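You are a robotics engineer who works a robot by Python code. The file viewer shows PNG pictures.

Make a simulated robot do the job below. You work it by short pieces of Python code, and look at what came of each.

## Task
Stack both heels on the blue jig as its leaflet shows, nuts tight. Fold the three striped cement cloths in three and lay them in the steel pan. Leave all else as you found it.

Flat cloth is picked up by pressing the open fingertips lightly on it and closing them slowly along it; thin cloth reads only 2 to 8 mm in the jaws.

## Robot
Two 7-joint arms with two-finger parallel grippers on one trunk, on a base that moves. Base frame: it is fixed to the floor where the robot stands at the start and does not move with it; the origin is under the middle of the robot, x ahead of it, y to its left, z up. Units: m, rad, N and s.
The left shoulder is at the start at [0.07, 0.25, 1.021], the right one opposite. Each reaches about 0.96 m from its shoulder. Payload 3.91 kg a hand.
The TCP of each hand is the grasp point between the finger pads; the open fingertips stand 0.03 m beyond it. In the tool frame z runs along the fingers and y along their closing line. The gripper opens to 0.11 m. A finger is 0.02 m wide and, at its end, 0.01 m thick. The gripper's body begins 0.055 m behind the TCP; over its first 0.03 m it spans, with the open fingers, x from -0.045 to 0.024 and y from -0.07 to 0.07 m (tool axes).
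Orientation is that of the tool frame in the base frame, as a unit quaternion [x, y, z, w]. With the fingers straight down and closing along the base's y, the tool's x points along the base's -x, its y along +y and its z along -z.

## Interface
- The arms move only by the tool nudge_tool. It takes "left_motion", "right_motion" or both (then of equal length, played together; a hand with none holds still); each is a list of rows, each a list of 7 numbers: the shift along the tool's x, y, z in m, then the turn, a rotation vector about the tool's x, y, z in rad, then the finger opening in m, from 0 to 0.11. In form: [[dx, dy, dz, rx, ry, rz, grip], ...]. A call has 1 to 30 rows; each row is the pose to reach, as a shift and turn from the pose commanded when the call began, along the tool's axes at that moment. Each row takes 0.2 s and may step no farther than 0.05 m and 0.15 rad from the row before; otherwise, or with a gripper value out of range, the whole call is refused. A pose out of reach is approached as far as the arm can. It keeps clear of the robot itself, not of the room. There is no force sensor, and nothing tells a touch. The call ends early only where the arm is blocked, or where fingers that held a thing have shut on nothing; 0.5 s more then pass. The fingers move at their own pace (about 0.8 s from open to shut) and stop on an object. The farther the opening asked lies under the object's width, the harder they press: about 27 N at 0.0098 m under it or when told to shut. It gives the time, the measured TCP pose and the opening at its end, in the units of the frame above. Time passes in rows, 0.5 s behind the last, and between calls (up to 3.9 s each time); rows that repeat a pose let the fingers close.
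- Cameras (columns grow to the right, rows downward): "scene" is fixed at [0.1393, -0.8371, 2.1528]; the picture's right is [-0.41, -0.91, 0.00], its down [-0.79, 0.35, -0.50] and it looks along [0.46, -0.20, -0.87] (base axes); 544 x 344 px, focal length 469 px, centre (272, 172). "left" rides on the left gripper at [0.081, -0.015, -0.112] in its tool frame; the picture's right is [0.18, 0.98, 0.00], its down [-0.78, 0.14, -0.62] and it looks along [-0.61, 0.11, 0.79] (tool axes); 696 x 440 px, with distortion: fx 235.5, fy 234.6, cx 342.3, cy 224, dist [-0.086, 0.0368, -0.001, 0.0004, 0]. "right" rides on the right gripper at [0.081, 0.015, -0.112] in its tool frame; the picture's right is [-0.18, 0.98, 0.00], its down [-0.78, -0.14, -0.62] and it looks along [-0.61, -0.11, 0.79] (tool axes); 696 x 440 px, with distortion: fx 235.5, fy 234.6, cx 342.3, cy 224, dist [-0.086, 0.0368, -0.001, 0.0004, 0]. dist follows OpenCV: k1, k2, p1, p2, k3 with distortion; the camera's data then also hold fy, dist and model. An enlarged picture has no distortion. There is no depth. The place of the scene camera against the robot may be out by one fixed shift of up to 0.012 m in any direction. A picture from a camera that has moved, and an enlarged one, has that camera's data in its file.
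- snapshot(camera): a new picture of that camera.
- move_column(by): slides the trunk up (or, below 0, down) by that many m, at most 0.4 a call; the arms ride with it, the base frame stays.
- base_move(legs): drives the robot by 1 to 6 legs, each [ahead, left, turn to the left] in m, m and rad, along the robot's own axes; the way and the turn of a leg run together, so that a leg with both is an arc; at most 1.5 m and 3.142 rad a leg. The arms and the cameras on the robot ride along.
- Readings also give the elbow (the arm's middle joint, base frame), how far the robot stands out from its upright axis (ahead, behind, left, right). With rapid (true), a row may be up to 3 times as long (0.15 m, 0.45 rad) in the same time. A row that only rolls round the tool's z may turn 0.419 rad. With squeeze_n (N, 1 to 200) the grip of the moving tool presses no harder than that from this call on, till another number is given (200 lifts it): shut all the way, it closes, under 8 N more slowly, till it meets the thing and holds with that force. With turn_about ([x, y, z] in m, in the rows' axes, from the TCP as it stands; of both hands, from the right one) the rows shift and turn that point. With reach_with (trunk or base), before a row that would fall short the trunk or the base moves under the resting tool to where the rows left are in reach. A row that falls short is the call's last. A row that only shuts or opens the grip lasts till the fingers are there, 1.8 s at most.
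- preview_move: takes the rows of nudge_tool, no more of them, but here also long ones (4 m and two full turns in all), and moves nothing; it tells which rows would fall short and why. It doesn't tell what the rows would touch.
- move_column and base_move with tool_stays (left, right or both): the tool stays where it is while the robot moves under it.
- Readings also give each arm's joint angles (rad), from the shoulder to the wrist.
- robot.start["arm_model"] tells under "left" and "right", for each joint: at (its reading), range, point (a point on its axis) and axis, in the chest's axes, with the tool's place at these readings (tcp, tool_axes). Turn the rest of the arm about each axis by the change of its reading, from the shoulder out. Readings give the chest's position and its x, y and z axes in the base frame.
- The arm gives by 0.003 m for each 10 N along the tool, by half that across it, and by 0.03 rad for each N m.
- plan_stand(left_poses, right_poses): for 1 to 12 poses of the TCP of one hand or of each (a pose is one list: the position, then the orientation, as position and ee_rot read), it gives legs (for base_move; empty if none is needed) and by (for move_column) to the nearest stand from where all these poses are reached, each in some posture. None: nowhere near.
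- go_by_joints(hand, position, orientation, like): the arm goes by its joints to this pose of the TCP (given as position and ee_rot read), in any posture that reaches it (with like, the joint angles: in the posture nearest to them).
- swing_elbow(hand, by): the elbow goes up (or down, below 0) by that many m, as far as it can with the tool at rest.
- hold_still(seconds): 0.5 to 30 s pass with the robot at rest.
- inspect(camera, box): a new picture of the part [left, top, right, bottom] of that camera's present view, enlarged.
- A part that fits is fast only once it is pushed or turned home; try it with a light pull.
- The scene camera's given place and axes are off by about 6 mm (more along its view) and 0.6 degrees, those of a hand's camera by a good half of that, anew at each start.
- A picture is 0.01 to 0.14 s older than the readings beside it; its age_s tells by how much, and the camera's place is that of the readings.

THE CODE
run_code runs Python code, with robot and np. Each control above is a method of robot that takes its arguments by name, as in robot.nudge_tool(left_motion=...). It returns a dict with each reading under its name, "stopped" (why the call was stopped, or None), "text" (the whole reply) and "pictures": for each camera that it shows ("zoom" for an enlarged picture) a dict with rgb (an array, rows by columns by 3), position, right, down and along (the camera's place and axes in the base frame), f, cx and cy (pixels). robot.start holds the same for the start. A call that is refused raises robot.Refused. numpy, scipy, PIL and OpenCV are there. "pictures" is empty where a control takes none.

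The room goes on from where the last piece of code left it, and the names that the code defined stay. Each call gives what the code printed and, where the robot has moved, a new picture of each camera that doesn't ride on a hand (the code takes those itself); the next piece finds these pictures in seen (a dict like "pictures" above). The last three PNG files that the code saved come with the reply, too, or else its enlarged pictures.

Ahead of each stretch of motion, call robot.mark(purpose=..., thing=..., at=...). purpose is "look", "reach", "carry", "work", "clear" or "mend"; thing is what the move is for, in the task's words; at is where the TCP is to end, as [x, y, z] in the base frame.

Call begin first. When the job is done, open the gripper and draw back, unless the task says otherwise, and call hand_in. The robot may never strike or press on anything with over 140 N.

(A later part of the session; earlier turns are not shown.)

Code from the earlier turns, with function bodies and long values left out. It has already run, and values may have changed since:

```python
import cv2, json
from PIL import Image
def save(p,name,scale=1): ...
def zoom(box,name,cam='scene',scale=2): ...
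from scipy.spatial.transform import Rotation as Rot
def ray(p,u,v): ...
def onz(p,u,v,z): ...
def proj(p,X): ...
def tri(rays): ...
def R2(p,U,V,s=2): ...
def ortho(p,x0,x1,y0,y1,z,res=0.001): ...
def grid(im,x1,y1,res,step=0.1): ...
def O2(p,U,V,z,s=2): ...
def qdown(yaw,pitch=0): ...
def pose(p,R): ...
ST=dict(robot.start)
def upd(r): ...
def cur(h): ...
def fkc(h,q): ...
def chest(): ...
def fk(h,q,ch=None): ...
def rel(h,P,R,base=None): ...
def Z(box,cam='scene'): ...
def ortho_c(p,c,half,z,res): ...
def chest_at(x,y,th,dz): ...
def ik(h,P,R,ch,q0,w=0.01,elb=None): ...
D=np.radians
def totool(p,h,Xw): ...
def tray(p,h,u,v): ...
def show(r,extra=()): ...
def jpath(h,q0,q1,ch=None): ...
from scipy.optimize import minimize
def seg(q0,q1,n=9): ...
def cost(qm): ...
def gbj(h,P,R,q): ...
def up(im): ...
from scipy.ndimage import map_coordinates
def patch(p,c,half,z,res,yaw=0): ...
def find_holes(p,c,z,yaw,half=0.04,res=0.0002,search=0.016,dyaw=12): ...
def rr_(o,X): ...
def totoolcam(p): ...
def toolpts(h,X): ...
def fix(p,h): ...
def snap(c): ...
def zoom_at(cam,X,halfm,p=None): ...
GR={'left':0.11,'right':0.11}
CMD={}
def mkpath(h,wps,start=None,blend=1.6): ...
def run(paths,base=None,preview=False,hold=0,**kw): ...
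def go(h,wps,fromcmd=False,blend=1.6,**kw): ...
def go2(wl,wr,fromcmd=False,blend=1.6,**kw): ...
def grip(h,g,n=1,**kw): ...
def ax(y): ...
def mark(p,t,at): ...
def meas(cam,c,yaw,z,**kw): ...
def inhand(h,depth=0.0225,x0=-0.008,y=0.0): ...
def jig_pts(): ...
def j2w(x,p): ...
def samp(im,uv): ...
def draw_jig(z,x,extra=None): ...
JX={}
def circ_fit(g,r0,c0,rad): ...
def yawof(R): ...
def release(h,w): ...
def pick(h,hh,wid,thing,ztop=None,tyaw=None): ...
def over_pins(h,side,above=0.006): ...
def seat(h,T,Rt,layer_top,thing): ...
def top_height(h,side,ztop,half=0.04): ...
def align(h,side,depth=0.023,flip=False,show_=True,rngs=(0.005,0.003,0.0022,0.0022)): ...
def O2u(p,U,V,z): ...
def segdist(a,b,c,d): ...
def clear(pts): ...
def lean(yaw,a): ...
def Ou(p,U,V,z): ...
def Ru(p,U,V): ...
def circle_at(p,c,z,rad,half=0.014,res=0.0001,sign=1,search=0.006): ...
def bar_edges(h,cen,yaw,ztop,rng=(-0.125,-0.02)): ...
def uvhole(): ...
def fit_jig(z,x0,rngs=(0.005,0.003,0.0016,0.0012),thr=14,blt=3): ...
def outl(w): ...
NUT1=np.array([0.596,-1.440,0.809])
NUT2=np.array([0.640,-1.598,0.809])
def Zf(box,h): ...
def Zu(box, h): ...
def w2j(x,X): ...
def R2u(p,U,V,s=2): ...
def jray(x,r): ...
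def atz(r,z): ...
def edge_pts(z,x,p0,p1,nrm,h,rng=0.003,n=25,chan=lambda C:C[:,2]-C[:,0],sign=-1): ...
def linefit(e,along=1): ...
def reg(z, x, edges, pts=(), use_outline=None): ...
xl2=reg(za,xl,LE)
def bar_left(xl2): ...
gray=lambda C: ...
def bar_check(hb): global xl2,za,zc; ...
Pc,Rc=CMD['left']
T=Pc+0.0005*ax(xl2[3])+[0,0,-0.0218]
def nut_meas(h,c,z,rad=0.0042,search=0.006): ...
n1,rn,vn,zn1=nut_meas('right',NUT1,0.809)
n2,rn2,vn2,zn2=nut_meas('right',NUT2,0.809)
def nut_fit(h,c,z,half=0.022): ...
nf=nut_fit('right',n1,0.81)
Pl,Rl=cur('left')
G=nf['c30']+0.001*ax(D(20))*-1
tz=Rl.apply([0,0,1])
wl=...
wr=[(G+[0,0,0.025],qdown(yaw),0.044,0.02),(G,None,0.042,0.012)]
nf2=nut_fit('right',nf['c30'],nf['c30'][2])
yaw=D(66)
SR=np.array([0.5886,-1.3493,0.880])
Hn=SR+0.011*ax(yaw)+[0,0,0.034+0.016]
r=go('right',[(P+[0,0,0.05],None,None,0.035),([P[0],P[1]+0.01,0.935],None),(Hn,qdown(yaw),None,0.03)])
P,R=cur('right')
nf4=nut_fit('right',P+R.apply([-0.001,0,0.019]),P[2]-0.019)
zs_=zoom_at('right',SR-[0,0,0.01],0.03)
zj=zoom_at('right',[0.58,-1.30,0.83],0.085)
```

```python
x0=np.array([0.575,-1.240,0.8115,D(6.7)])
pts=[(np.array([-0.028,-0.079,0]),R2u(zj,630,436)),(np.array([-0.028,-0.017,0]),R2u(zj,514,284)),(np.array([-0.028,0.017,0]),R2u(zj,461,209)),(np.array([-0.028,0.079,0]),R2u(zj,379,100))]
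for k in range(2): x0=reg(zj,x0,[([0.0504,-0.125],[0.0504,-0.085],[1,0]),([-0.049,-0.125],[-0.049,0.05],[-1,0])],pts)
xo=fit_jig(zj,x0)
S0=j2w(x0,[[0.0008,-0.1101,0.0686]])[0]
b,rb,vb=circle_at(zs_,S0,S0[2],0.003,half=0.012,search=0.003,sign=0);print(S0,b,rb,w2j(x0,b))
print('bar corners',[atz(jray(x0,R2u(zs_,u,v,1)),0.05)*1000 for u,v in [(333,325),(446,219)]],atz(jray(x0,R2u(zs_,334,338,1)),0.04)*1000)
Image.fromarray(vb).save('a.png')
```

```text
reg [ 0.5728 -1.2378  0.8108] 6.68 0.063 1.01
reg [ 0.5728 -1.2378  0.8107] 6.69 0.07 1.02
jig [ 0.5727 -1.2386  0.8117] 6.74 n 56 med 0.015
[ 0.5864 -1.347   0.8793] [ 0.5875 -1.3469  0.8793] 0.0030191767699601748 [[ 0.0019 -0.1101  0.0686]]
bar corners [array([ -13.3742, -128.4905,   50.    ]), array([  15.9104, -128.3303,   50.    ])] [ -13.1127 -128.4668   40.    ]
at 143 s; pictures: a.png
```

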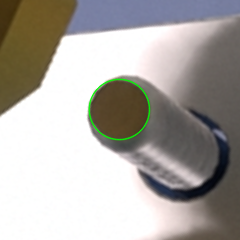

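```python
P,R=cur('right');STUD=np.array([0.5874,-1.3471,0.8798]);d=STUD-nf4['c30'];T=P+[d[0],d[1],0];T[2]=STUD[2]+0.015+0.019
mark('work','nut',T-[0,0,0.004])
r=go('right',[(T+[0,0,0.005],R,None,0.008),(T+[0,0,-0.004],None,None,0.003)],blend=1.2);show(r);print('aim',T+[0,0,-0.004])
def nut_look(h='right',name='a.png'):
    P,R=cur(h);nf=nut_fit(h,P+R.apply([-0.0015,0,0.019]),P[2]-0.019);z=zoom_at(h,P+R.apply([0,0,0.035]),0.03)
    Image.fromarray(np.hstack([(255*(up(z['rgb'])/255.)**0.8).astype(np.uint8)[:440],nf['vis']])).save(name);return nf
nf5=nut_look()
```

```text
t 144.6 stopped None
left [ 0.6799 -0.8799  0.9699] ypr [-5.   0.1 -0.1] w 0.0605 q [ 1.11  1.16 -1.74  2.07 -2.05  1.15 -2.2 ] elb [ 0.49 -0.6   1.32]
right [ 0.5868 -1.3492  0.9095] ypr [65.9 -0.1 -0.2] w 0.0289 q [ 1.23  0.59 -2.18  2.13 -2.32  1.12 -2.49] elb [ 0.64 -1.67  1.27]
base [0.2607, -1.2077, -0.006] chest [0.2626, -1.2091, 1.4018]
aim [ 0.5868 -1.3492  0.9098]
nut [ 0.5873 -1.3474  0.8905] hole [ 0.5873 -1.3474  0.8905] dia 0.03 c30 [ 0.5873 -1.3474  0.8905] flat 5.8 in tool [-1.8346  0.39   19.02  ]
at 145 s; pictures: scene, a.png
```

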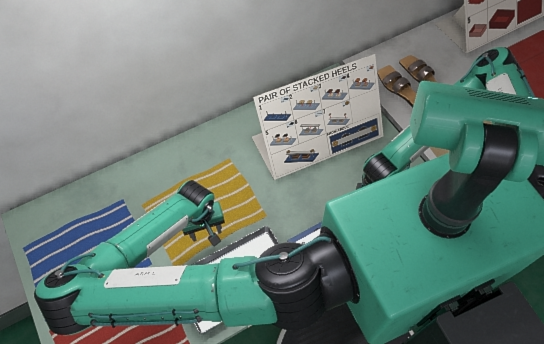

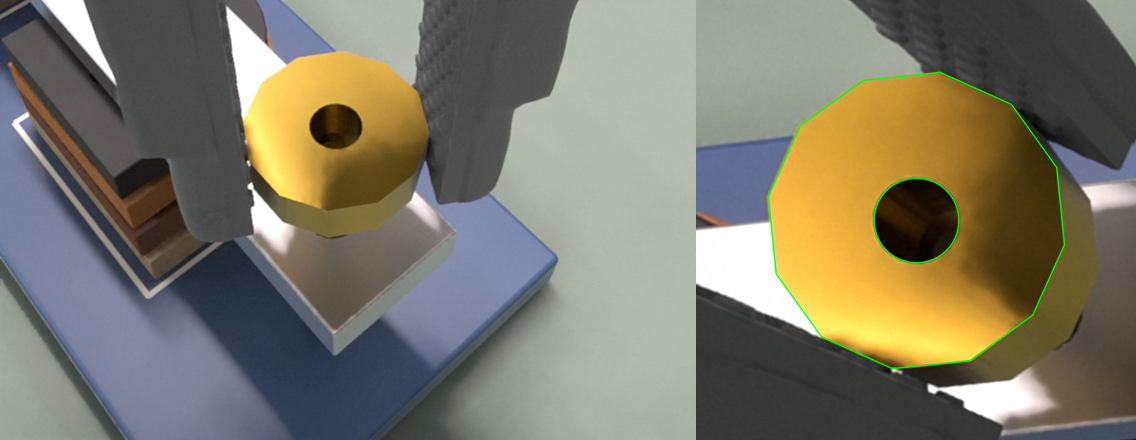

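```python
Pc,Rc=CMD['right']
r=go('right',[(Pc+[0,0,-0.006],Rc,None,0.003)],fromcmd=True,blend=1.0);show(r);print('aim',CMD['right'][0])
nf5=nut_look()
```

```text
t 145.4 stopped None
left [ 0.6799 -0.8799  0.9699] ypr [-5.   0.1 -0.1] w 0.0605 q [ 1.11  1.16 -1.74  2.07 -2.05  1.15 -2.2 ] elb [ 0.49 -0.6   1.32]
right [ 0.5865 -1.3493  0.904 ] ypr [65.9 -0.1 -0.2] w 0.0289 q [ 1.22  0.59 -2.18  2.11 -2.33  1.11 -2.49] elb [ 0.64 -1.67  1.27]
base [0.2607, -1.2077, -0.006] chest [0.2627, -1.209, 1.4018]
aim [ 0.5868 -1.3492  0.9038]
nut [ 0.587  -1.3473  0.885 ] hole [ 0.587  -1.3474  0.885 ] dia 0.02998 c30 [ 0.5871 -1.3473  0.8849] flat 5.9 in tool [-2.0226  0.3657 19.0844]
at 145 s; pictures: scene, a.png
```

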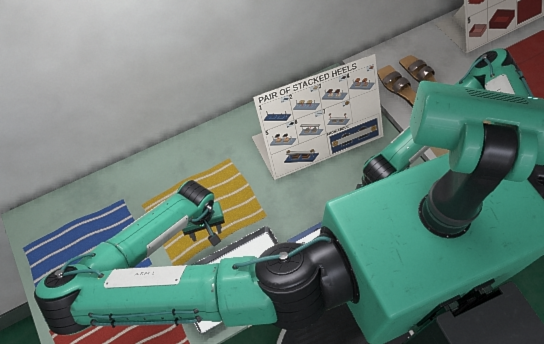

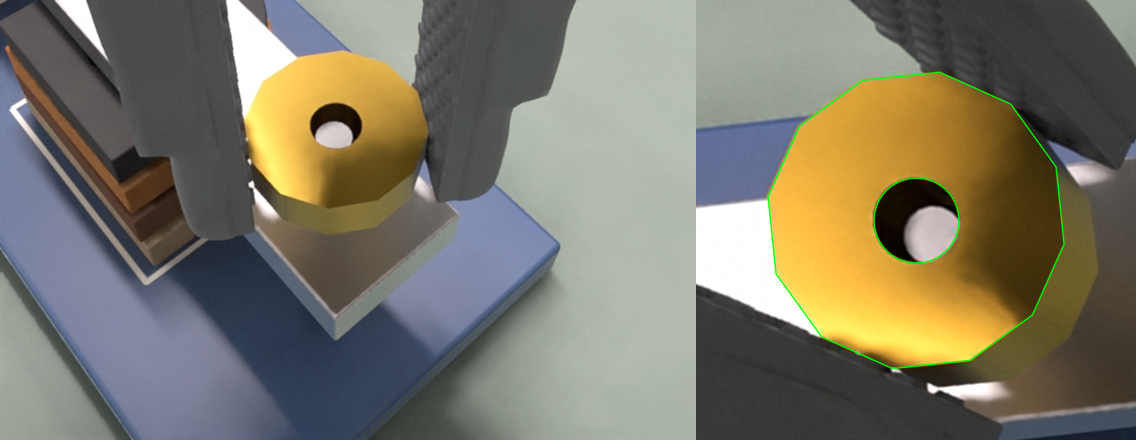

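```python
Pc,Rc=CMD['right']
r=go('right',[(Pc+[0,0,-0.0075],Rc,None,0.003)],fromcmd=True,blend=1.0);show(r);print('aim',CMD['right'][0])
nf5=nut_look()
```

```text
t 146.5 stopped None
left [ 0.6802 -0.8799  0.9691] ypr [-5.   0.1 -0.1] w 0.0605 q [ 1.11  1.16 -1.74  2.06 -2.05  1.15 -2.2 ] elb [ 0.49 -0.6   1.32]
right [ 0.5864 -1.3493  0.899 ] ypr [65.9 -0.1 -0.2] w 0.0289 q [ 1.21  0.58 -2.18  2.1  -2.33  1.1  -2.49] elb [ 0.64 -1.67  1.27]
base [0.2607, -1.2077, -0.006] chest [0.262, -1.2087, 1.4018]
aim [ 0.5868 -1.3492  0.8963]
nut [ 0.5866 -1.3473  0.88  ] hole [ 0.5866 -1.3474  0.88  ] dia 0.02989 c30 [ 0.5868 -1.347   0.8795] flat 5.8 in tool [-2.1924  0.6273 19.4755]
at 147 s; pictures: scene, a.png
```

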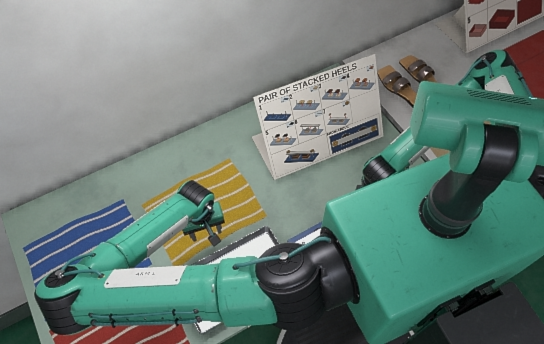

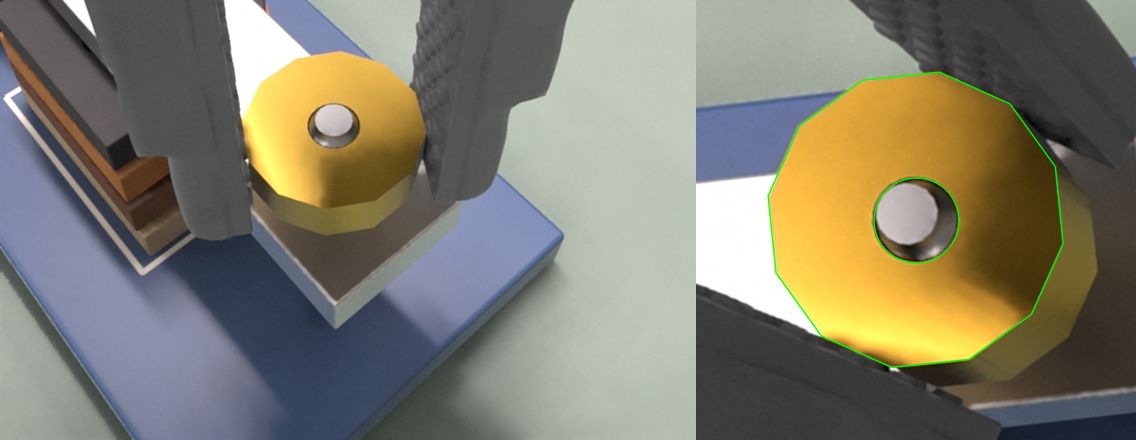

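```python
def roll(h,deg,g=None,step=0.36,**kw):
    # deg>0: clockwise seen from above (about the tool's z, which points down)
    a=D(deg);n=max(2,int(np.ceil(abs(a)/step))+1);t=np.arange(1,n+1)/n;s=np.r_[0.5,np.ones(n-2),0.5].cumsum();s=s/s[-1]
    g=GR[h] if g is None else g
    r=upd(robot.nudge_tool(**{h+'_motion':[[0,0,0,0,0,float(a*k),g] for k in s]},**kw));GR[h]=g
    CMD[h]=(CMD[h][0],CMD[h][1]*Rot.from_rotvec([0,0,a]))
    if r['stopped'] or 'short' in r['text']: print('!!',r['stopped'],r['text'][:400]);r['bad']=True
    P,R=cur(h);print('t',r['time_s'],P,'yaw',np.degrees(yawof(R)).round(1),'cmd',np.degrees(yawof(CMD[h][1])).round(1),'w',ST[h+'_width'],'q7',ST[h+'_joint angles'][6])
    return r
def protr(h,nf):
    z=nf['zoom'];c=nf['c30'];o=nf['o'];u=(c-o);u[2]=0;sl=np.linalg.norm(u)/(o[2]-c[2]);u/=np.linalg.norm(u)
    b,rb,vb=circle_at(z,c+u*0.0015,c[2],0.003,half=0.009,search=0.002,sign=0);d=b-c
    print('stud out %.2f mm, side %.2f, r %.2f'%((d@u)/sl*1000,np.cross(u,d)[2]*1000,rb*1000));return (d@u)/sl
protr('right',nf5)
mark('work','nut',cur('right')[0])
r=roll('right',150)
nf5=nut_look();protr('right',nf5)
```

```text
stud out 1.67 mm, side -0.01, r 3.04
t 148.7 [ 0.5874 -1.3444  0.8992] yaw -83.5 cmd -84.1 w 0.0289 q7 -0.239
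nut [ 0.5873 -1.3464  0.8802] hole [ 0.5873 -1.3465  0.8802] dia 0.02985 c30 [ 0.5873 -1.3468  0.8796] flat 7.4 in tool [-2.5673 -0.5115 19.606 ]
stud out 2.21 mm, side 0.06, r 3.05
at 149 s; pictures: scene, a.png
```

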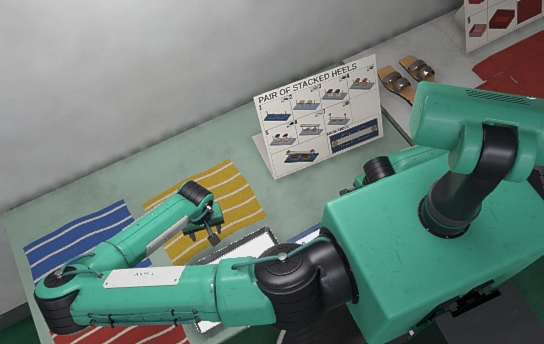

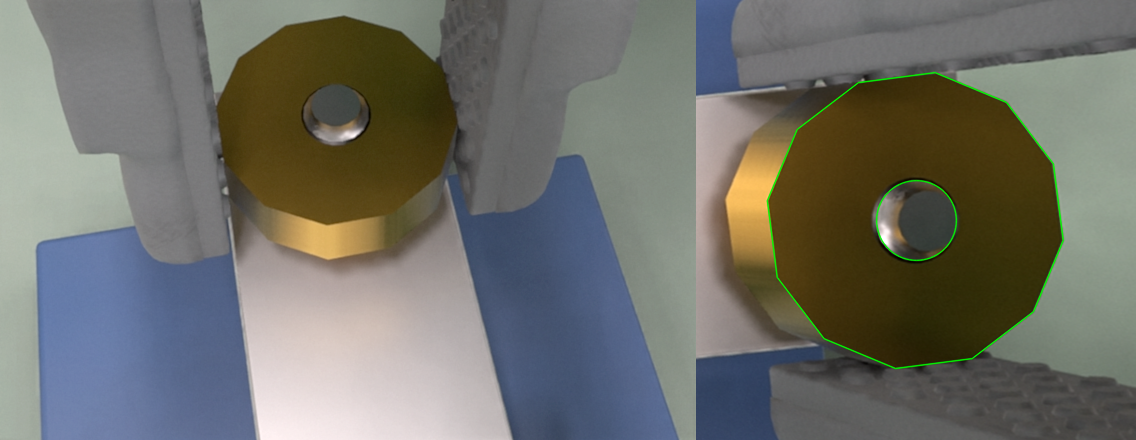

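```python
def orbit(h,deg,centre,tnut,z,step=0.36):
    # turn clockwise by deg, keeping the tool point tnut (x,y) on centre
    Pc,Rc=CMD[h];a=D(deg);n=max(2,int(np.ceil(abs(a)/step))+1);s=np.r_[0.5,np.ones(n-2),0.5].cumsum();s=s/s[-1]
    tn=np.array([tnut[0],tnut[1],0]);d=np.r_[centre[:2],z]-(Pc+Rc.apply(tn));dl=Rc.inv().apply(d)
    if np.linalg.norm(d)>0.0005:
        upd(robot.nudge_tool(**{h+'_motion':[[*map(float,dl),0,0,0,GR[h]]]}));Pc=Pc+d
    r=upd(robot.nudge_tool(**{h+'_motion':[[0,0,0,0,0,float(a*k),GR[h]] for k in s]},turn_about=[float(v) for v in tn]))
    R1=Rc*Rot.from_rotvec([0,0,a]);CMD[h]=(Pc+Rc.apply(tn)-R1.apply(tn),R1)
    if r['stopped'] or 'short' in r['text']: print('!!',r['stopped'],r['text'][:400]);r['bad']=True
    P,R=cur(h);print('t',r['time_s'],P,'cmd',CMD[h][0],'yaw',np.degrees(yawof(R)).round(1),'cmd',np.degrees(yawof(CMD[h][1])).round(1),'w',ST[h+'_width'],'q7',ST[h+'_joint angles'][6])
    return r
try: r=orbit('right',165,np.array([0.5871,-1.3469]),(-0.0024,0.0),0.8965)
except robot.Refused as ex: print('refused',ex)
nf5=nut_look();protr('right',nf5)
```

```text
t 151.5 [ 0.5896 -1.3449  0.8996] cmd [ 0.588  -1.3491  0.8965] yaw 111.4 cmd 110.9 w 0.0289 q7 2.251
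nut [ 0.5882 -1.3425  0.8806] hole [ 0.5882 -1.3425  0.8806] dia 0.03016 c30 [ 0.5883 -1.3429  0.8813] flat 22.9 in tool [-2.1599  0.7235 18.348 ]
stud out 2.72 mm, side -0.05, r 3.07
at 152 s; pictures: scene, a.png
```

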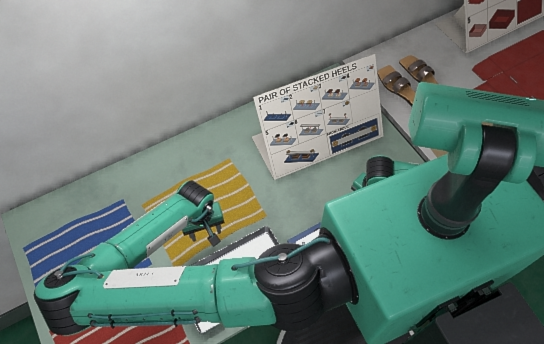

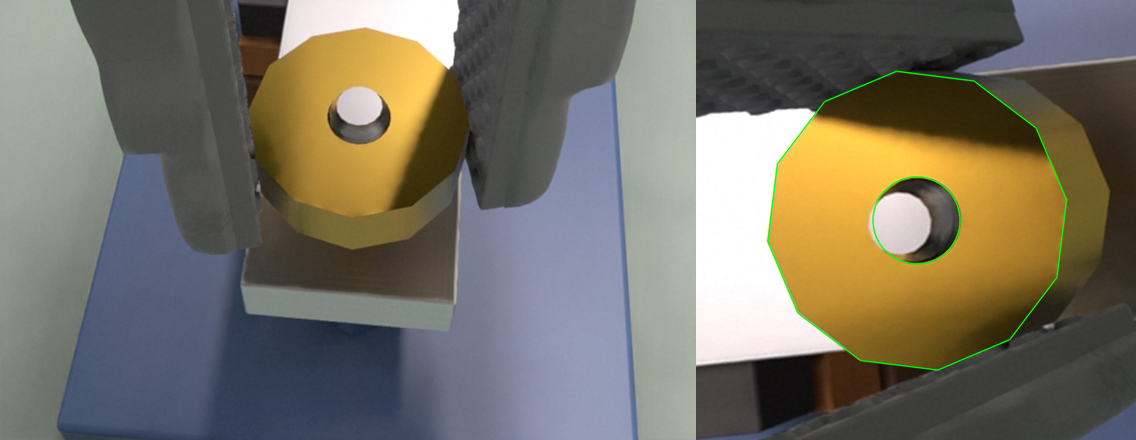

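```python
show(r)
pL=snap('left');zL=Zu([540,340,696,440],'left')
im=zL['rgb'].copy()
for x_,col in((xl2,(255,0,0)),(JX['left'],(0,255,0))):
    uv=proj(zL,j2w(x_,[[-0.049,0.134],[0.0504,0.134],[0.0504,0.05]]));cv2.polylines(im,[np.round(uv*8).astype(np.int32)],False,col,1,cv2.LINE_AA,3)
Image.fromarray(up(im)).save('a.png')
pR=snap('right');Image.fromarray(cv2.resize(up(pR['rgb']),None,fx=2,fy=2,interpolation=cv2.INTER_CUBIC)).save('b.png')
print('nut2 seen at',proj(pR,[0.6435,-1.5952,0.81]))
```

```text
t 151.5 stopped None
left [ 0.6804 -0.8787  0.9689] ypr [-5.   0.1 -0.1] w 0.0605 q [ 1.11  1.16 -1.74  2.06 -2.05  1.15 -2.2 ] elb [ 0.49 -0.6   1.32]
right [ 0.5896 -1.3449  0.8996] ypr [111.4  -0.5  -0.7] w 0.0289 q [ 0.17  0.58 -0.96  2.1  -2.67  1.67  2.25] elb [ 0.39 -1.67  1.06]
base [0.2608, -1.2077, -0.006] chest [0.2619, -1.207, 1.4011]
nut2 seen at [[  -680.4115 -61714.0136]]
at 152 s; pictures: a.png, b.png
```

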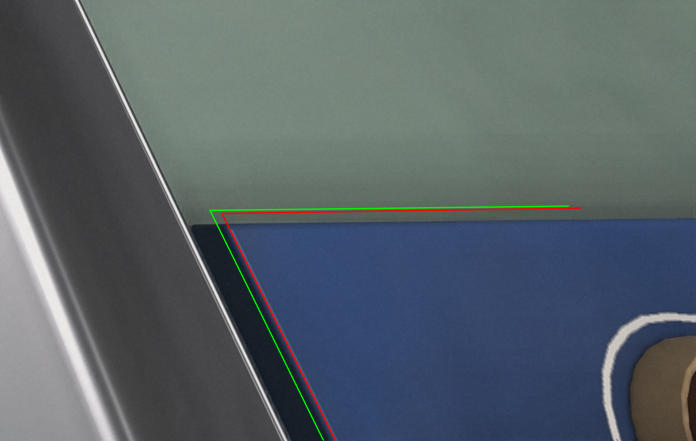

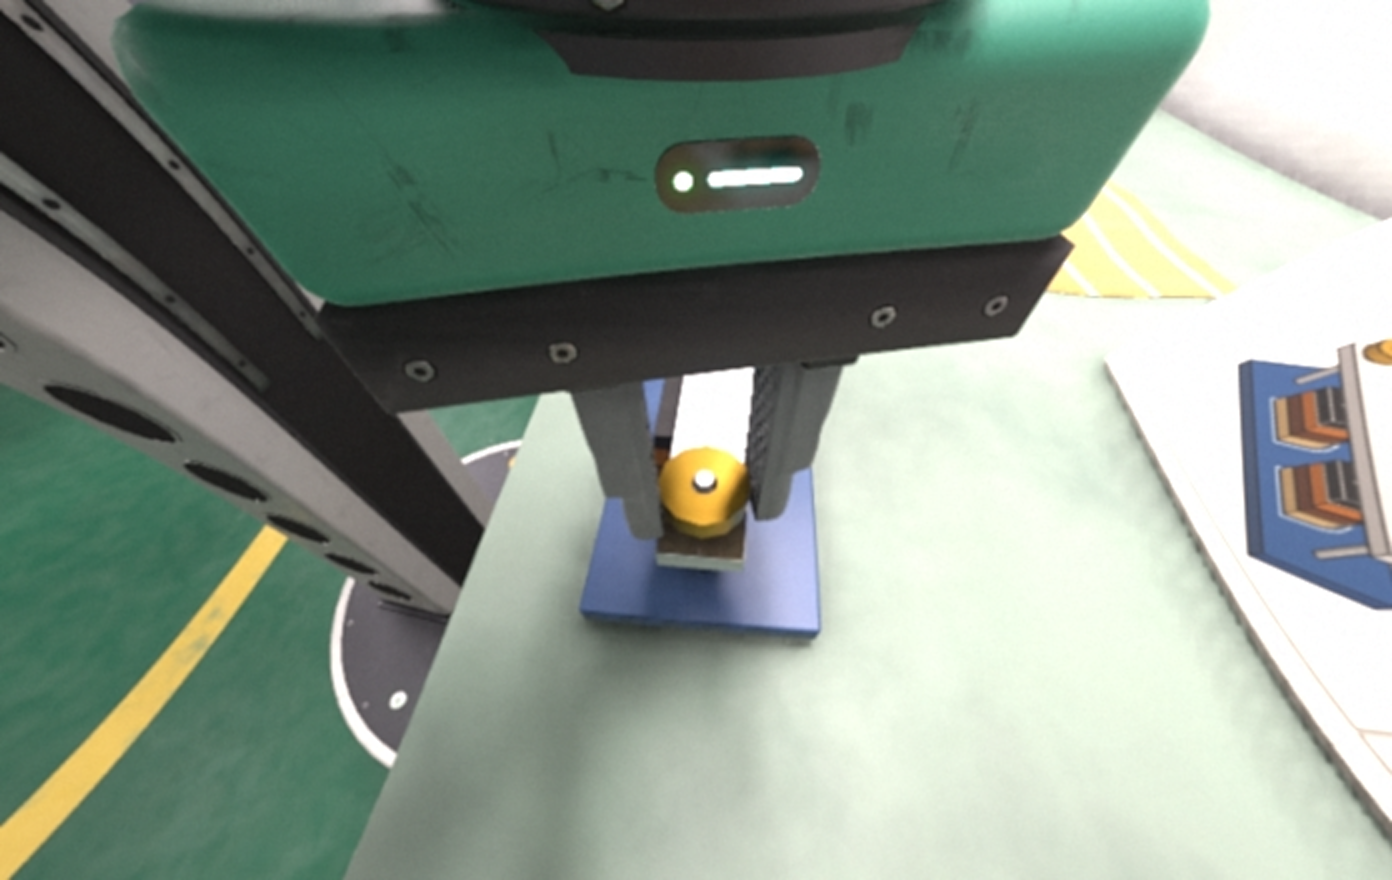

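```python
P,R=cur('right');Pc,Rc=CMD['right']
T=P+R.apply([-0.002,0,0]);T[2]=0.8985
mark('work','nut',T)
r=go('right',[(T,Rc,0.042,0.004)],fromcmd=True,blend=1.0,hold=1)
r=roll('right',-(360+38-111))
nf5=nut_look();protr('right',nf5);show(r)
```

```text
t 156.1 [ 0.589  -1.3431  0.8989] yaw 38.4 cmd 37.9 w 0.0421 q7 -1.967
nut [ 0.5864 -1.3485  0.8799] hole [ 0.5865 -1.3485  0.8799] dia 0.02949 c30 [ 0.5875 -1.348   0.8777] flat 23.3 in tool [ 4.2849 -2.8323 21.2012]
stud out 2.82 mm, side -0.01, r 3.07
t 156.1 stopped None
left [ 0.6803 -0.8801  0.9693] ypr [-5.   0.1 -0.1] w 0.0605 q [ 1.11  1.16 -1.74  2.06 -2.05  1.15 -2.2 ] elb [ 0.49 -0.6   1.32]
right [ 0.589  -1.3431  0.8989] ypr [38.4 -0.2 -0.2] w 0.0421 q [ 1.25  0.54 -2.23  2.09 -2.31  1.07 -1.97] elb [ 0.65 -1.65  1.28]
base [0.2607, -1.2077, -0.006] chest [0.2626, -1.2089, 1.4017]
at 156 s; pictures: scene, a.png
```

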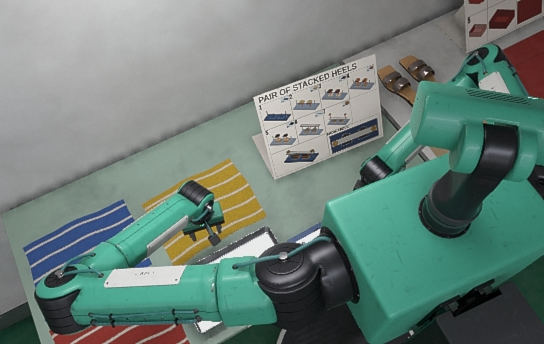

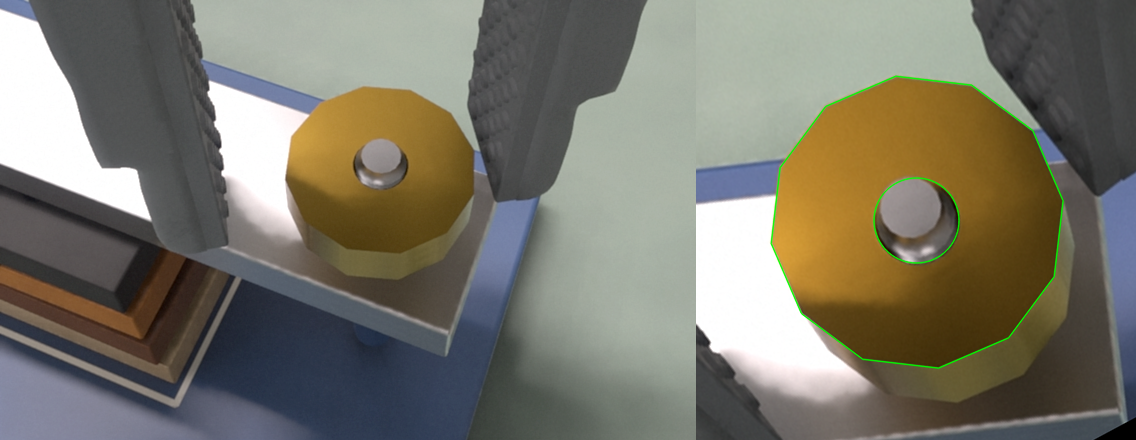

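```python
def regrip(h,nf,yaw_near,ztop=None,**kw):
    yaw=nf['flat']+D(30)*round((D(yaw_near)-nf['flat'])/D(30));c=(2*nf['c30']+nf['c'])/3
    T=c.copy();T[2]=(ztop or c[2])+0.019
    go(h,[(T,qdown(yaw),0.038,0.004)],blend=1.0);r=grip(h,0.012,**kw);P,R=cur(h);print('gripped',P,'cmd',T,np.degrees(yawof(R)).round(1),ST[h+'_width']);return T
T=regrip('right',nf5,50)
nf5=nut_look();protr('right',nf5)
r=roll('right',190)
nf5=nut_look();protr('right',nf5);show(r)
```

```text
gripped [ 0.5873 -1.3483  0.8972] cmd [ 0.5871 -1.3482  0.8974] 53.0 0.0281
nut [ 0.5872 -1.3476  0.8782] hole [ 0.5873 -1.3476  0.8782] dia 0.02991 c30 [ 0.5873 -1.3475  0.8778] flat 23.5 in tool [-0.722   0.4415 19.3918]
stud out 2.79 mm, side -0.04, r 3.10
t 160.3 [ 0.5876 -1.3456  0.8977] yaw -136.8 cmd -136.7 w 0.0269 q7 0.623
nut [ 0.5861 -1.3458  0.8787] hole [ 0.5857 -1.3461  0.8787] dia 0.03002 c30 [ 0.5861 -1.3457  0.8788] flat 21.0 in tool [-1.2083 -0.7689 18.9256]
stud out -1.96 mm, side -0.26, r 2.96
t 160.3 stopped None
left [ 0.6803 -0.8791  0.9688] ypr [-5.   0.1 -0.1] w 0.0605 q [ 1.11  1.16 -1.74  2.06 -2.05  1.15 -2.2 ] elb [ 0.49 -0.6   1.32]
right [ 0.5876 -1.3456  0.8977] ypr [-136.8    0.2   -0.4] w 0.0269 q [ 0.58  0.71 -1.45  2.09 -2.48  1.47  0.62] elb [ 0.5  -1.71  1.14]
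base [0.2607, -1.2077, -0.006] chest [0.2623, -1.2078, 1.4019]
at 160 s; pictures: scene, a.png
```

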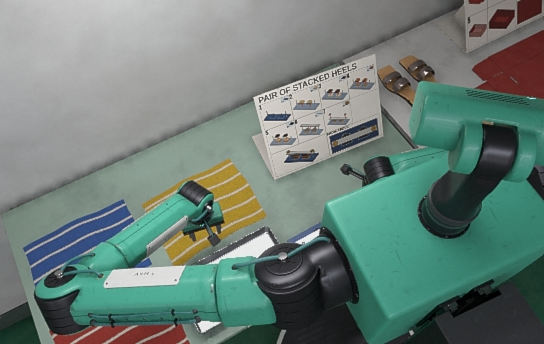

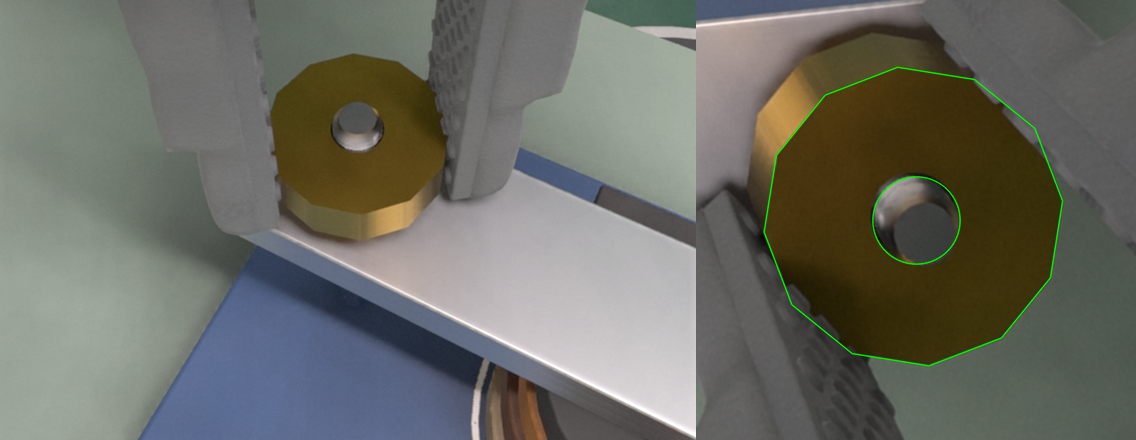

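```python
def protr(h,nf,guess=0.003):
    z=nf['zoom'];c=nf['c30'];o=nf['o'];u=(c-o);u[2]=0;sl=np.linalg.norm(u)/(o[2]-c[2]);u/=np.linalg.norm(u)
    b,rb,vb=circle_at(z,c+u*guess*sl,c[2],0.00305,half=0.009,search=0.0006,sign=0);d=b-c
    print('stud out %.2f mm, side %.2f, r %.2f'%((d@u)/sl*1000,np.cross(u,d)[2]*1000,rb*1000));return vb
vb=protr('right',nf5)
Image.fromarray(cv2.resize(vb,None,fx=3,fy=3,interpolation=cv2.INTER_CUBIC)).save('a.png')
Image.fromarray(cv2.resize(up(snap('right')['rgb']),None,fx=2,fy=2,interpolation=cv2.INTER_CUBIC)).save('b.png')
```

```text
stud out 3.42 mm, side 0.04, r 3.08
at 160 s; pictures: a.png, b.png
```

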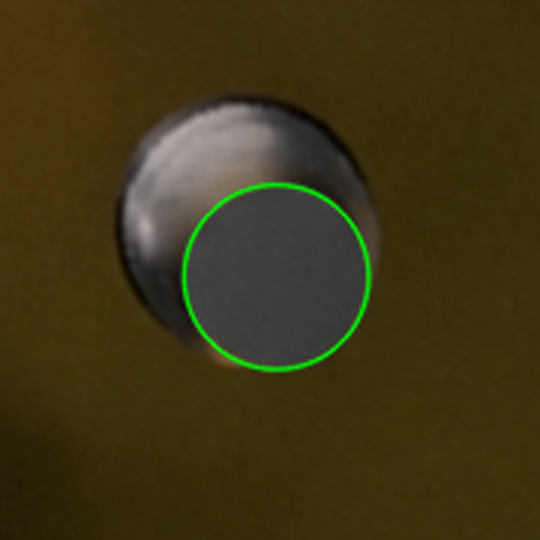

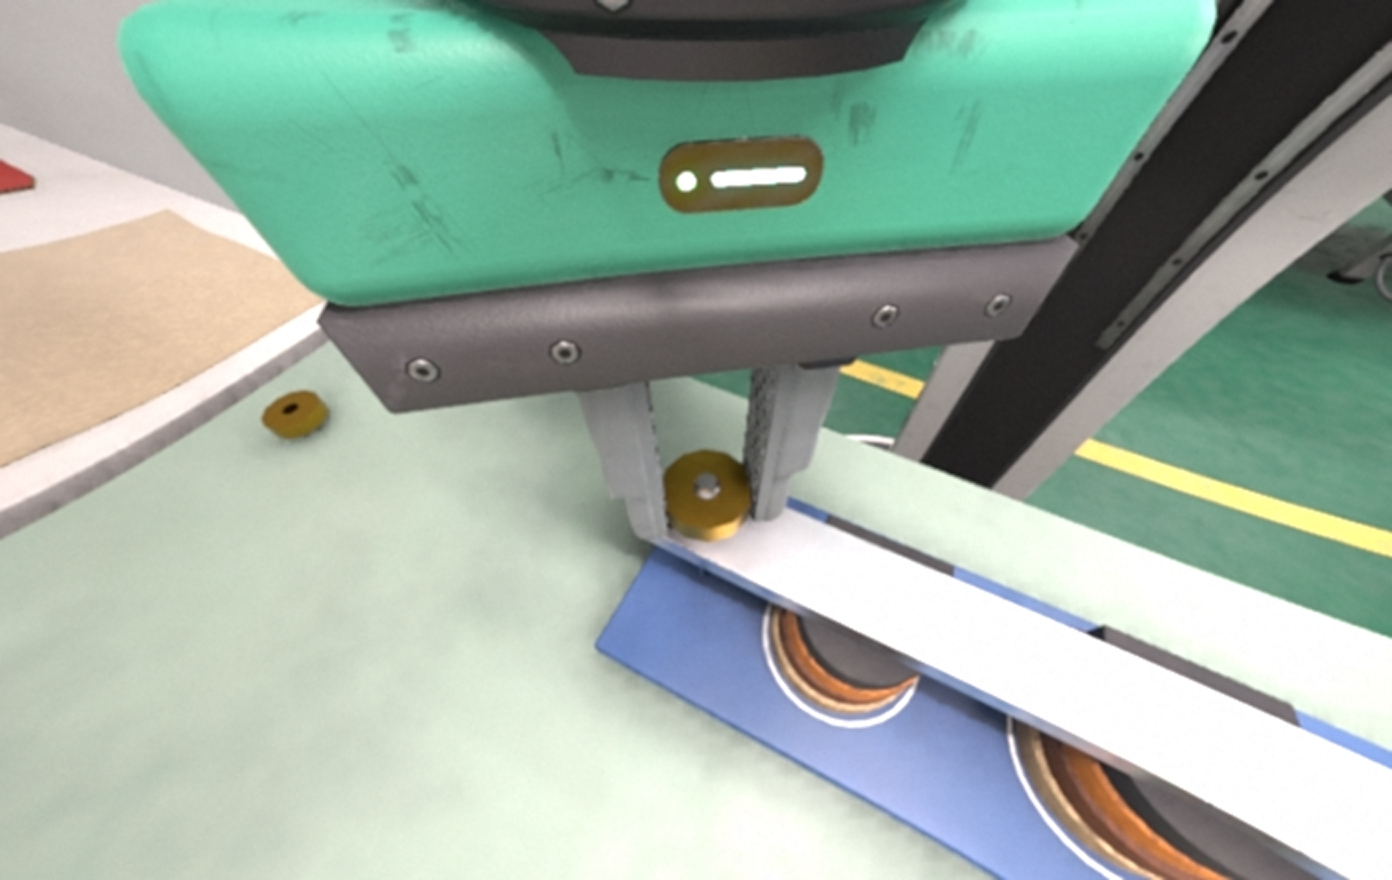

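```python
P,R=cur('right');Pc,Rc=CMD['right']
r=orbit('right',75,np.array([0.5866,-1.3452]),(-0.001,-0.0004),0.8966,step=0.25)
nf5=nut_look();vb=protr('right',nf5,0.0036);show(r)
```

```text
t 162.6 [ 0.5882 -1.3438  0.8982] cmd [ 0.5872 -1.3461  0.8966] yaw 148.2 cmd 148.3 w 0.0269 q7 1.737
nut [ 0.587  -1.3431  0.8792] hole [ 0.5865 -1.3426  0.8792] dia 0.03014 c30 [ 0.5872 -1.3434  0.8798] flat 6.2 in tool [-0.9455  0.2507 18.406 ]
stud out 3.64 mm, side 0.07, r 3.09
t 162.6 stopped None
left [ 0.6804 -0.8794  0.969 ] ypr [-5.   0.1 -0.1] w 0.0605 q [ 1.11  1.16 -1.74  2.06 -2.05  1.15 -2.2 ] elb [ 0.49 -0.6   1.32]
right [ 0.5882 -1.3438  0.8982] ypr [148.2  -0.3  -0.4] w 0.0269 q [ 0.31  0.64 -1.13  2.09 -2.59  1.61  1.74] elb [ 0.44 -1.68  1.09]
base [0.2607, -1.2077, -0.006] chest [0.262, -1.2082, 1.4022]
at 163 s; pictures: scene, a.png
```

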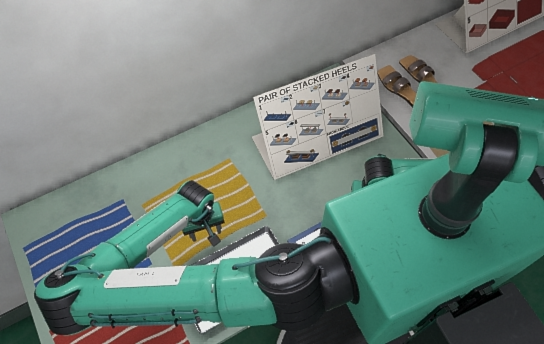

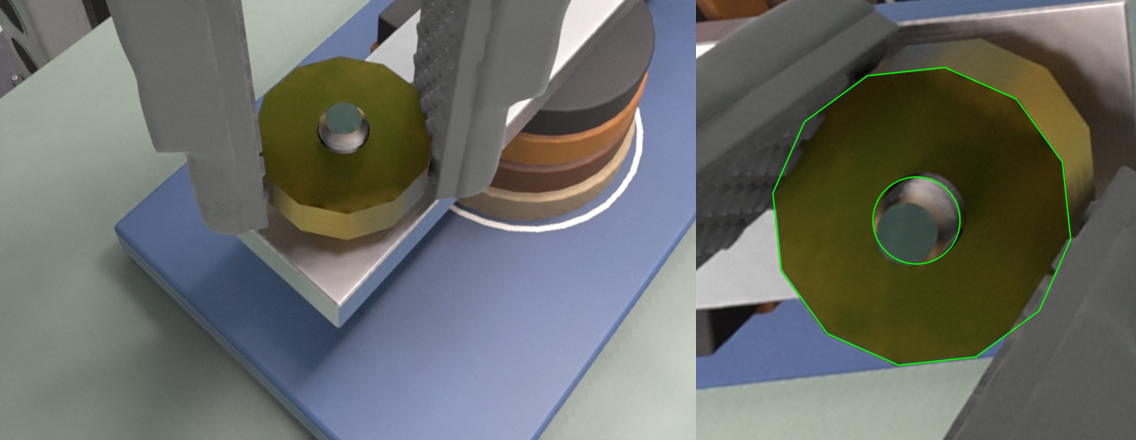

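```python
def rewind(h,to_yaw,centre,z,deg=None):
    # open and wind back anticlockwise, ending on centre
    Pc,Rc=CMD[h];P,R=cur(h)
    d=Rc.inv().apply(np.r_[P[:2],z]-Pc)
    upd(robot.nudge_tool(**{h+'_motion':[[*map(float,d),0,0,0,0.043]]*2}));GR[h]=0.043;CMD[h]=(np.r_[P[:2],z],Rc)
    a=(to_yaw-np.degrees(yawof(Rc)))%360
    return roll(h,-a)
rewind('right',36,None,0.8965)
nf5=nut_look();vb=protr('right',nf5,0.0036)
T=regrip('right',nf5,40)
r=roll('right',120,step=0.3)
nf5=nut_look();vb=protr('right',nf5,0.004);show(r)
```

```text
t 166.5 [ 0.5878 -1.3437  0.8967] yaw 36.0 cmd 36.0 w 0.0433 q7 -1.972
nut [ 0.587  -1.3475  0.8777] hole [ 0.5876 -1.3472  0.8777] dia 0.0299 c30 [ 0.5872 -1.3474  0.8773] flat 5.4 in tool [ 2.6962 -2.7783 19.3912]
stud out 3.78 mm, side -0.02, r 3.09
gripped [ 0.5878 -1.3475  0.8954] cmd [ 0.5871 -1.3475  0.8964] 35.2 0.0289
t 169.9 [ 0.5875 -1.3462  0.8957] yaw -85.2 cmd -84.6 w 0.0289 q7 -0.154
nut [ 0.587  -1.3477  0.8767] hole [ 0.5872 -1.3477  0.8767] dia 0.0302 c30 [ 0.5871 -1.3471  0.8775] flat 6.3 in tool [-0.8265 -0.4073 18.1656]
stud out 4.29 mm, side 0.04, r 3.14
t 169.9 stopped None
left [ 0.6802 -0.8793  0.9689] ypr [-5.   0.1 -0.1] w 0.0605 q [ 1.11  1.16 -1.74  2.06 -2.05  1.15 -2.2 ] elb [ 0.49 -0.6   1.32]
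right [ 0.5875 -1.3462  0.8957] ypr [-85.2  -0.2  -0.3] w 0.0289 q [ 0.78  0.7  -1.68  2.09 -2.42  1.38 -0.15] elb [ 0.55 -1.7   1.17]
base [0.2607, -1.2077, -0.006] chest [0.2623, -1.2085, 1.4019]
at 170 s; pictures: scene, a.png
```

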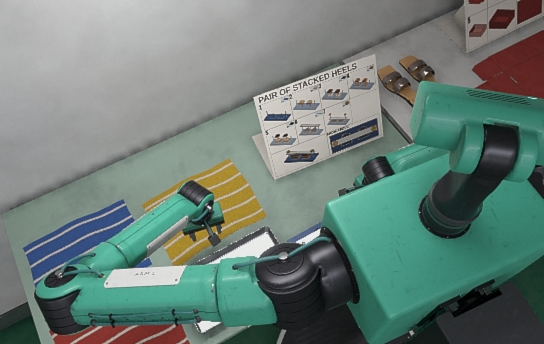

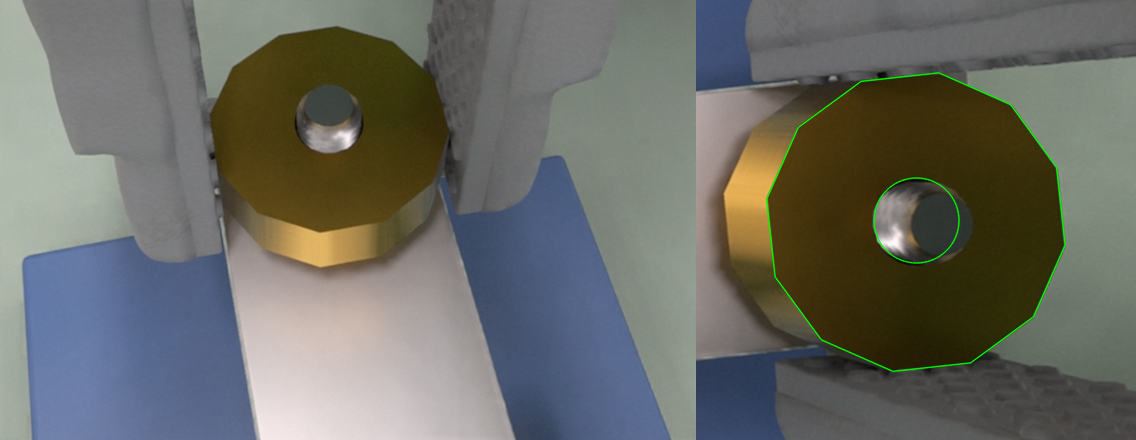

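```python
r=orbit('right',115,np.array([0.5873,-1.3458]),(-0.0008,0.0),0.8952,step=0.28)
nf5=nut_look();vb=protr('right',nf5,0.0045);show(r)
Image.fromarray(cv2.resize(up(snap('right')['rgb']),None,fx=2,fy=2,interpolation=cv2.INTER_CUBIC)).save('b.png')
```

```text
t 172.5 [ 0.5878 -1.3439  0.8965] cmd [ 0.5881 -1.3461  0.8952] yaw 159.9 cmd 160.4 w 0.0289 q7 1.569
nut [ 0.5863 -1.3433  0.8775] hole [ 0.5861 -1.3431  0.8775] dia 0.03028 c30 [ 0.587  -1.3436  0.8787] flat 11.3 in tool [-0.8064  0.0708 17.8332]
stud out 4.57 mm, side 0.03, r 3.11
t 172.5 stopped None
left [ 0.6801 -0.8789  0.9686] ypr [-5.   0.1 -0.1] w 0.0605 q [ 1.11  1.16 -1.74  2.06 -2.05  1.15 -2.2 ] elb [ 0.49 -0.6   1.32]
right [ 0.5878 -1.3439  0.8965] ypr [159.9  -0.2  -0.1] w 0.0289 q [ 0.36  0.65 -1.19  2.08 -2.57  1.58  1.57] elb [ 0.45 -1.69  1.1 ]
base [0.2607, -1.2076, -0.006] chest [0.2617, -1.2073, 1.4023]
at 172 s; pictures: scene, a.png, b.png
```

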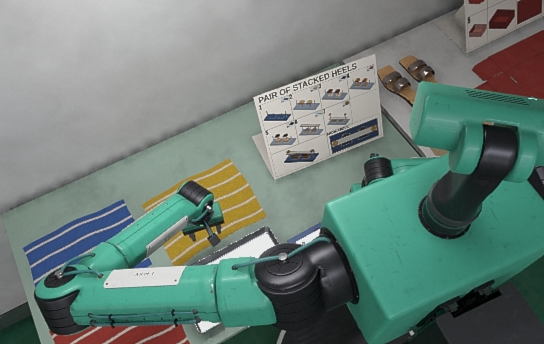

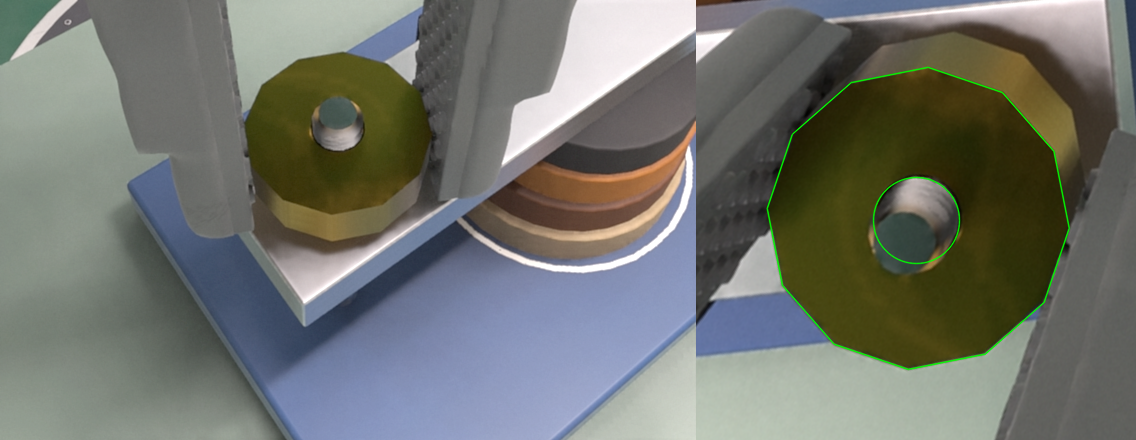

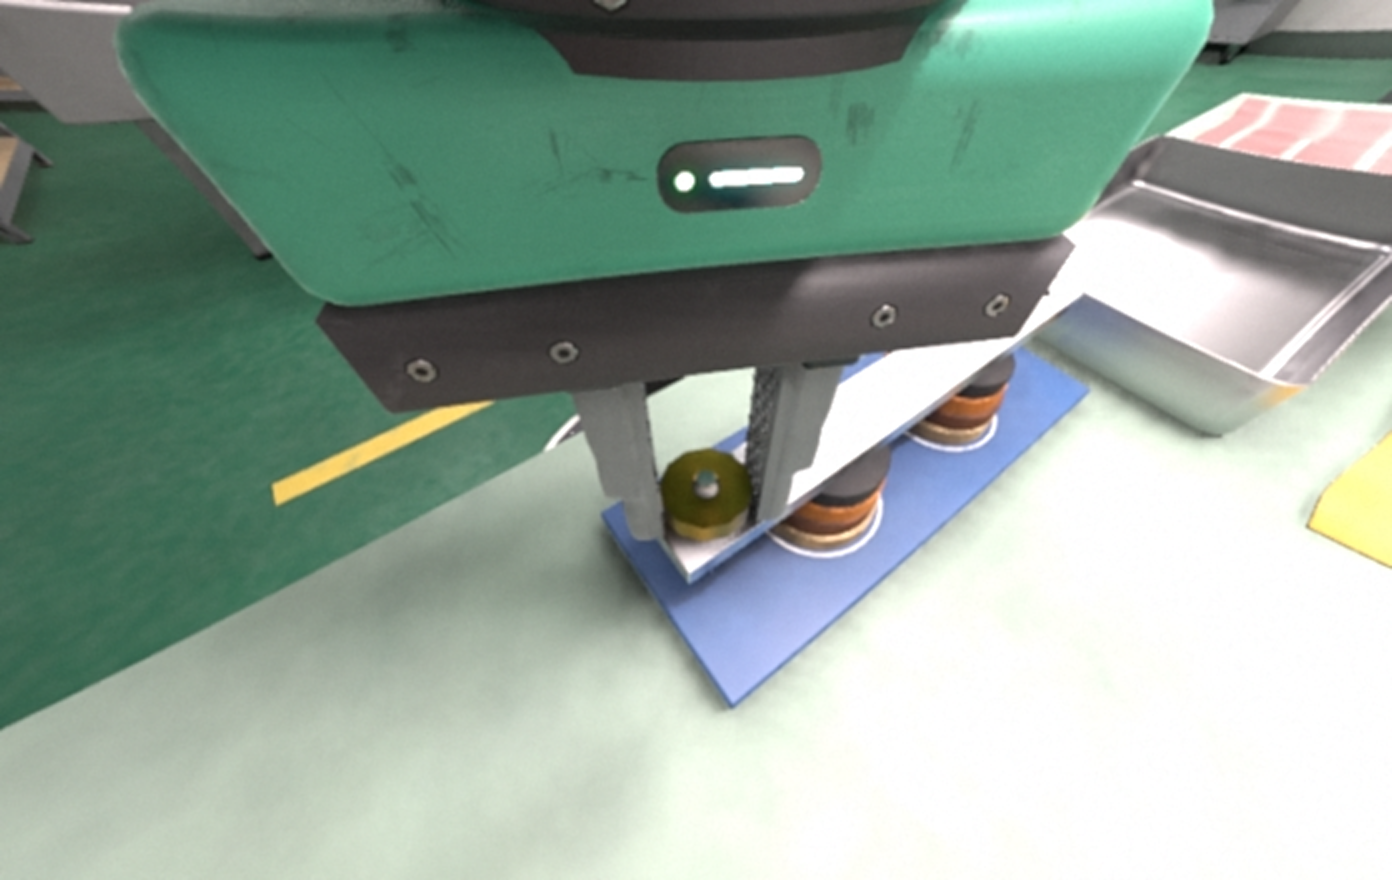

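```python
zj=zoom_at('right',[0.58,-1.25,0.84],0.10)
x0=np.array([0.5735,-1.236,0.8125,D(6.7)])
xo=fit_jig(zj,x0)
im=zj['rgb'].copy()
def box_lines(im,z,x,pts,col):
    cv2.polylines(im,[np.round(proj(z,j2w(x,pts))*8).astype(np.int32)],True,col,1,cv2.LINE_AA,3)
im=cv2.resize(im,None,fx=2,fy=2,interpolation=cv2.INTER_CUBIC);z2x=dict(zj);z2x.update(f=zj['f']*2,cx=zj['cx']*2+.5,cy=zj['cy']*2+.5)
box_lines(im,z2x,xo,[[0.0158,-0.128,0.05],[0.0158,0.128,0.05],[0.0158,0.128,0.04],[0.0158,-0.128,0.04]],(255,0,0))
box_lines(im,z2x,xo,[[0.0504,-0.134,0],[0.0504,0.134,0],[-0.049,0.134,0],[-0.049,-0.134,0]],(0,255,0))
Image.fromarray(up(im)).save('a.png')
```

```text
jig [ 0.5744 -1.2343  0.8148] 5.95 n 36 med 0.062
at 172 s; pictures: a.png
```

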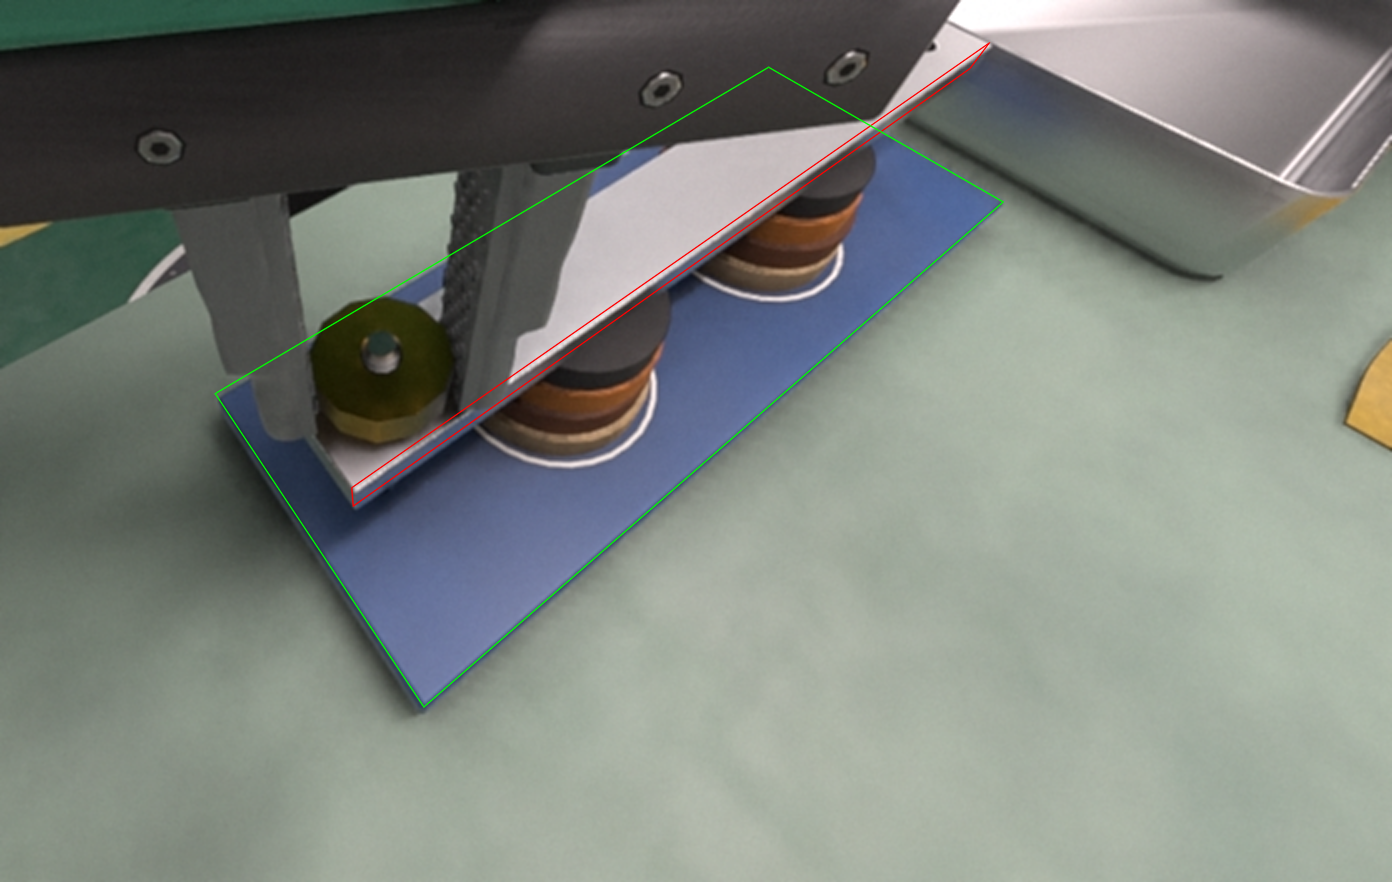

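```python
r=orbit('right',65,np.array([0.5874,-1.3440]),(-0.0008,0.0),0.8952,step=0.25)
nf5=nut_look();vb=protr('right',nf5,0.0048);show(r)
```

```text
t 174.7 [ 0.5893 -1.343   0.8962] cmd [ 0.5875 -1.3448  0.8952] yaw 94.8 cmd 95.4 w 0.0289 q7 2.532
nut [ 0.5892 -1.3416  0.8772] hole [ 0.5892 -1.3411  0.8772] dia 0.03048 c30 [ 0.5891 -1.3428  0.8792] flat 6.1 in tool [-0.1542  0.2963 16.9755]
stud out 4.63 mm, side -0.03, r 3.05
t 174.7 stopped None
left [ 0.6806 -0.879   0.9687] ypr [-5.   0.1 -0.1] w 0.0605 q [ 1.11  1.16 -1.74  2.06 -2.05  1.15 -2.2 ] elb [ 0.49 -0.6   1.32]
right [ 0.5893 -1.343   0.8962] ypr [94.8 -0.1 -0.2] w 0.0289 q [ 0.16  0.56 -0.95  2.09 -2.69  1.68  2.53] elb [ 0.39 -1.66  1.06]
base [0.2607, -1.2077, -0.006] chest [0.2625, -1.2076, 1.4016]
at 175 s; pictures: scene, a.png
```

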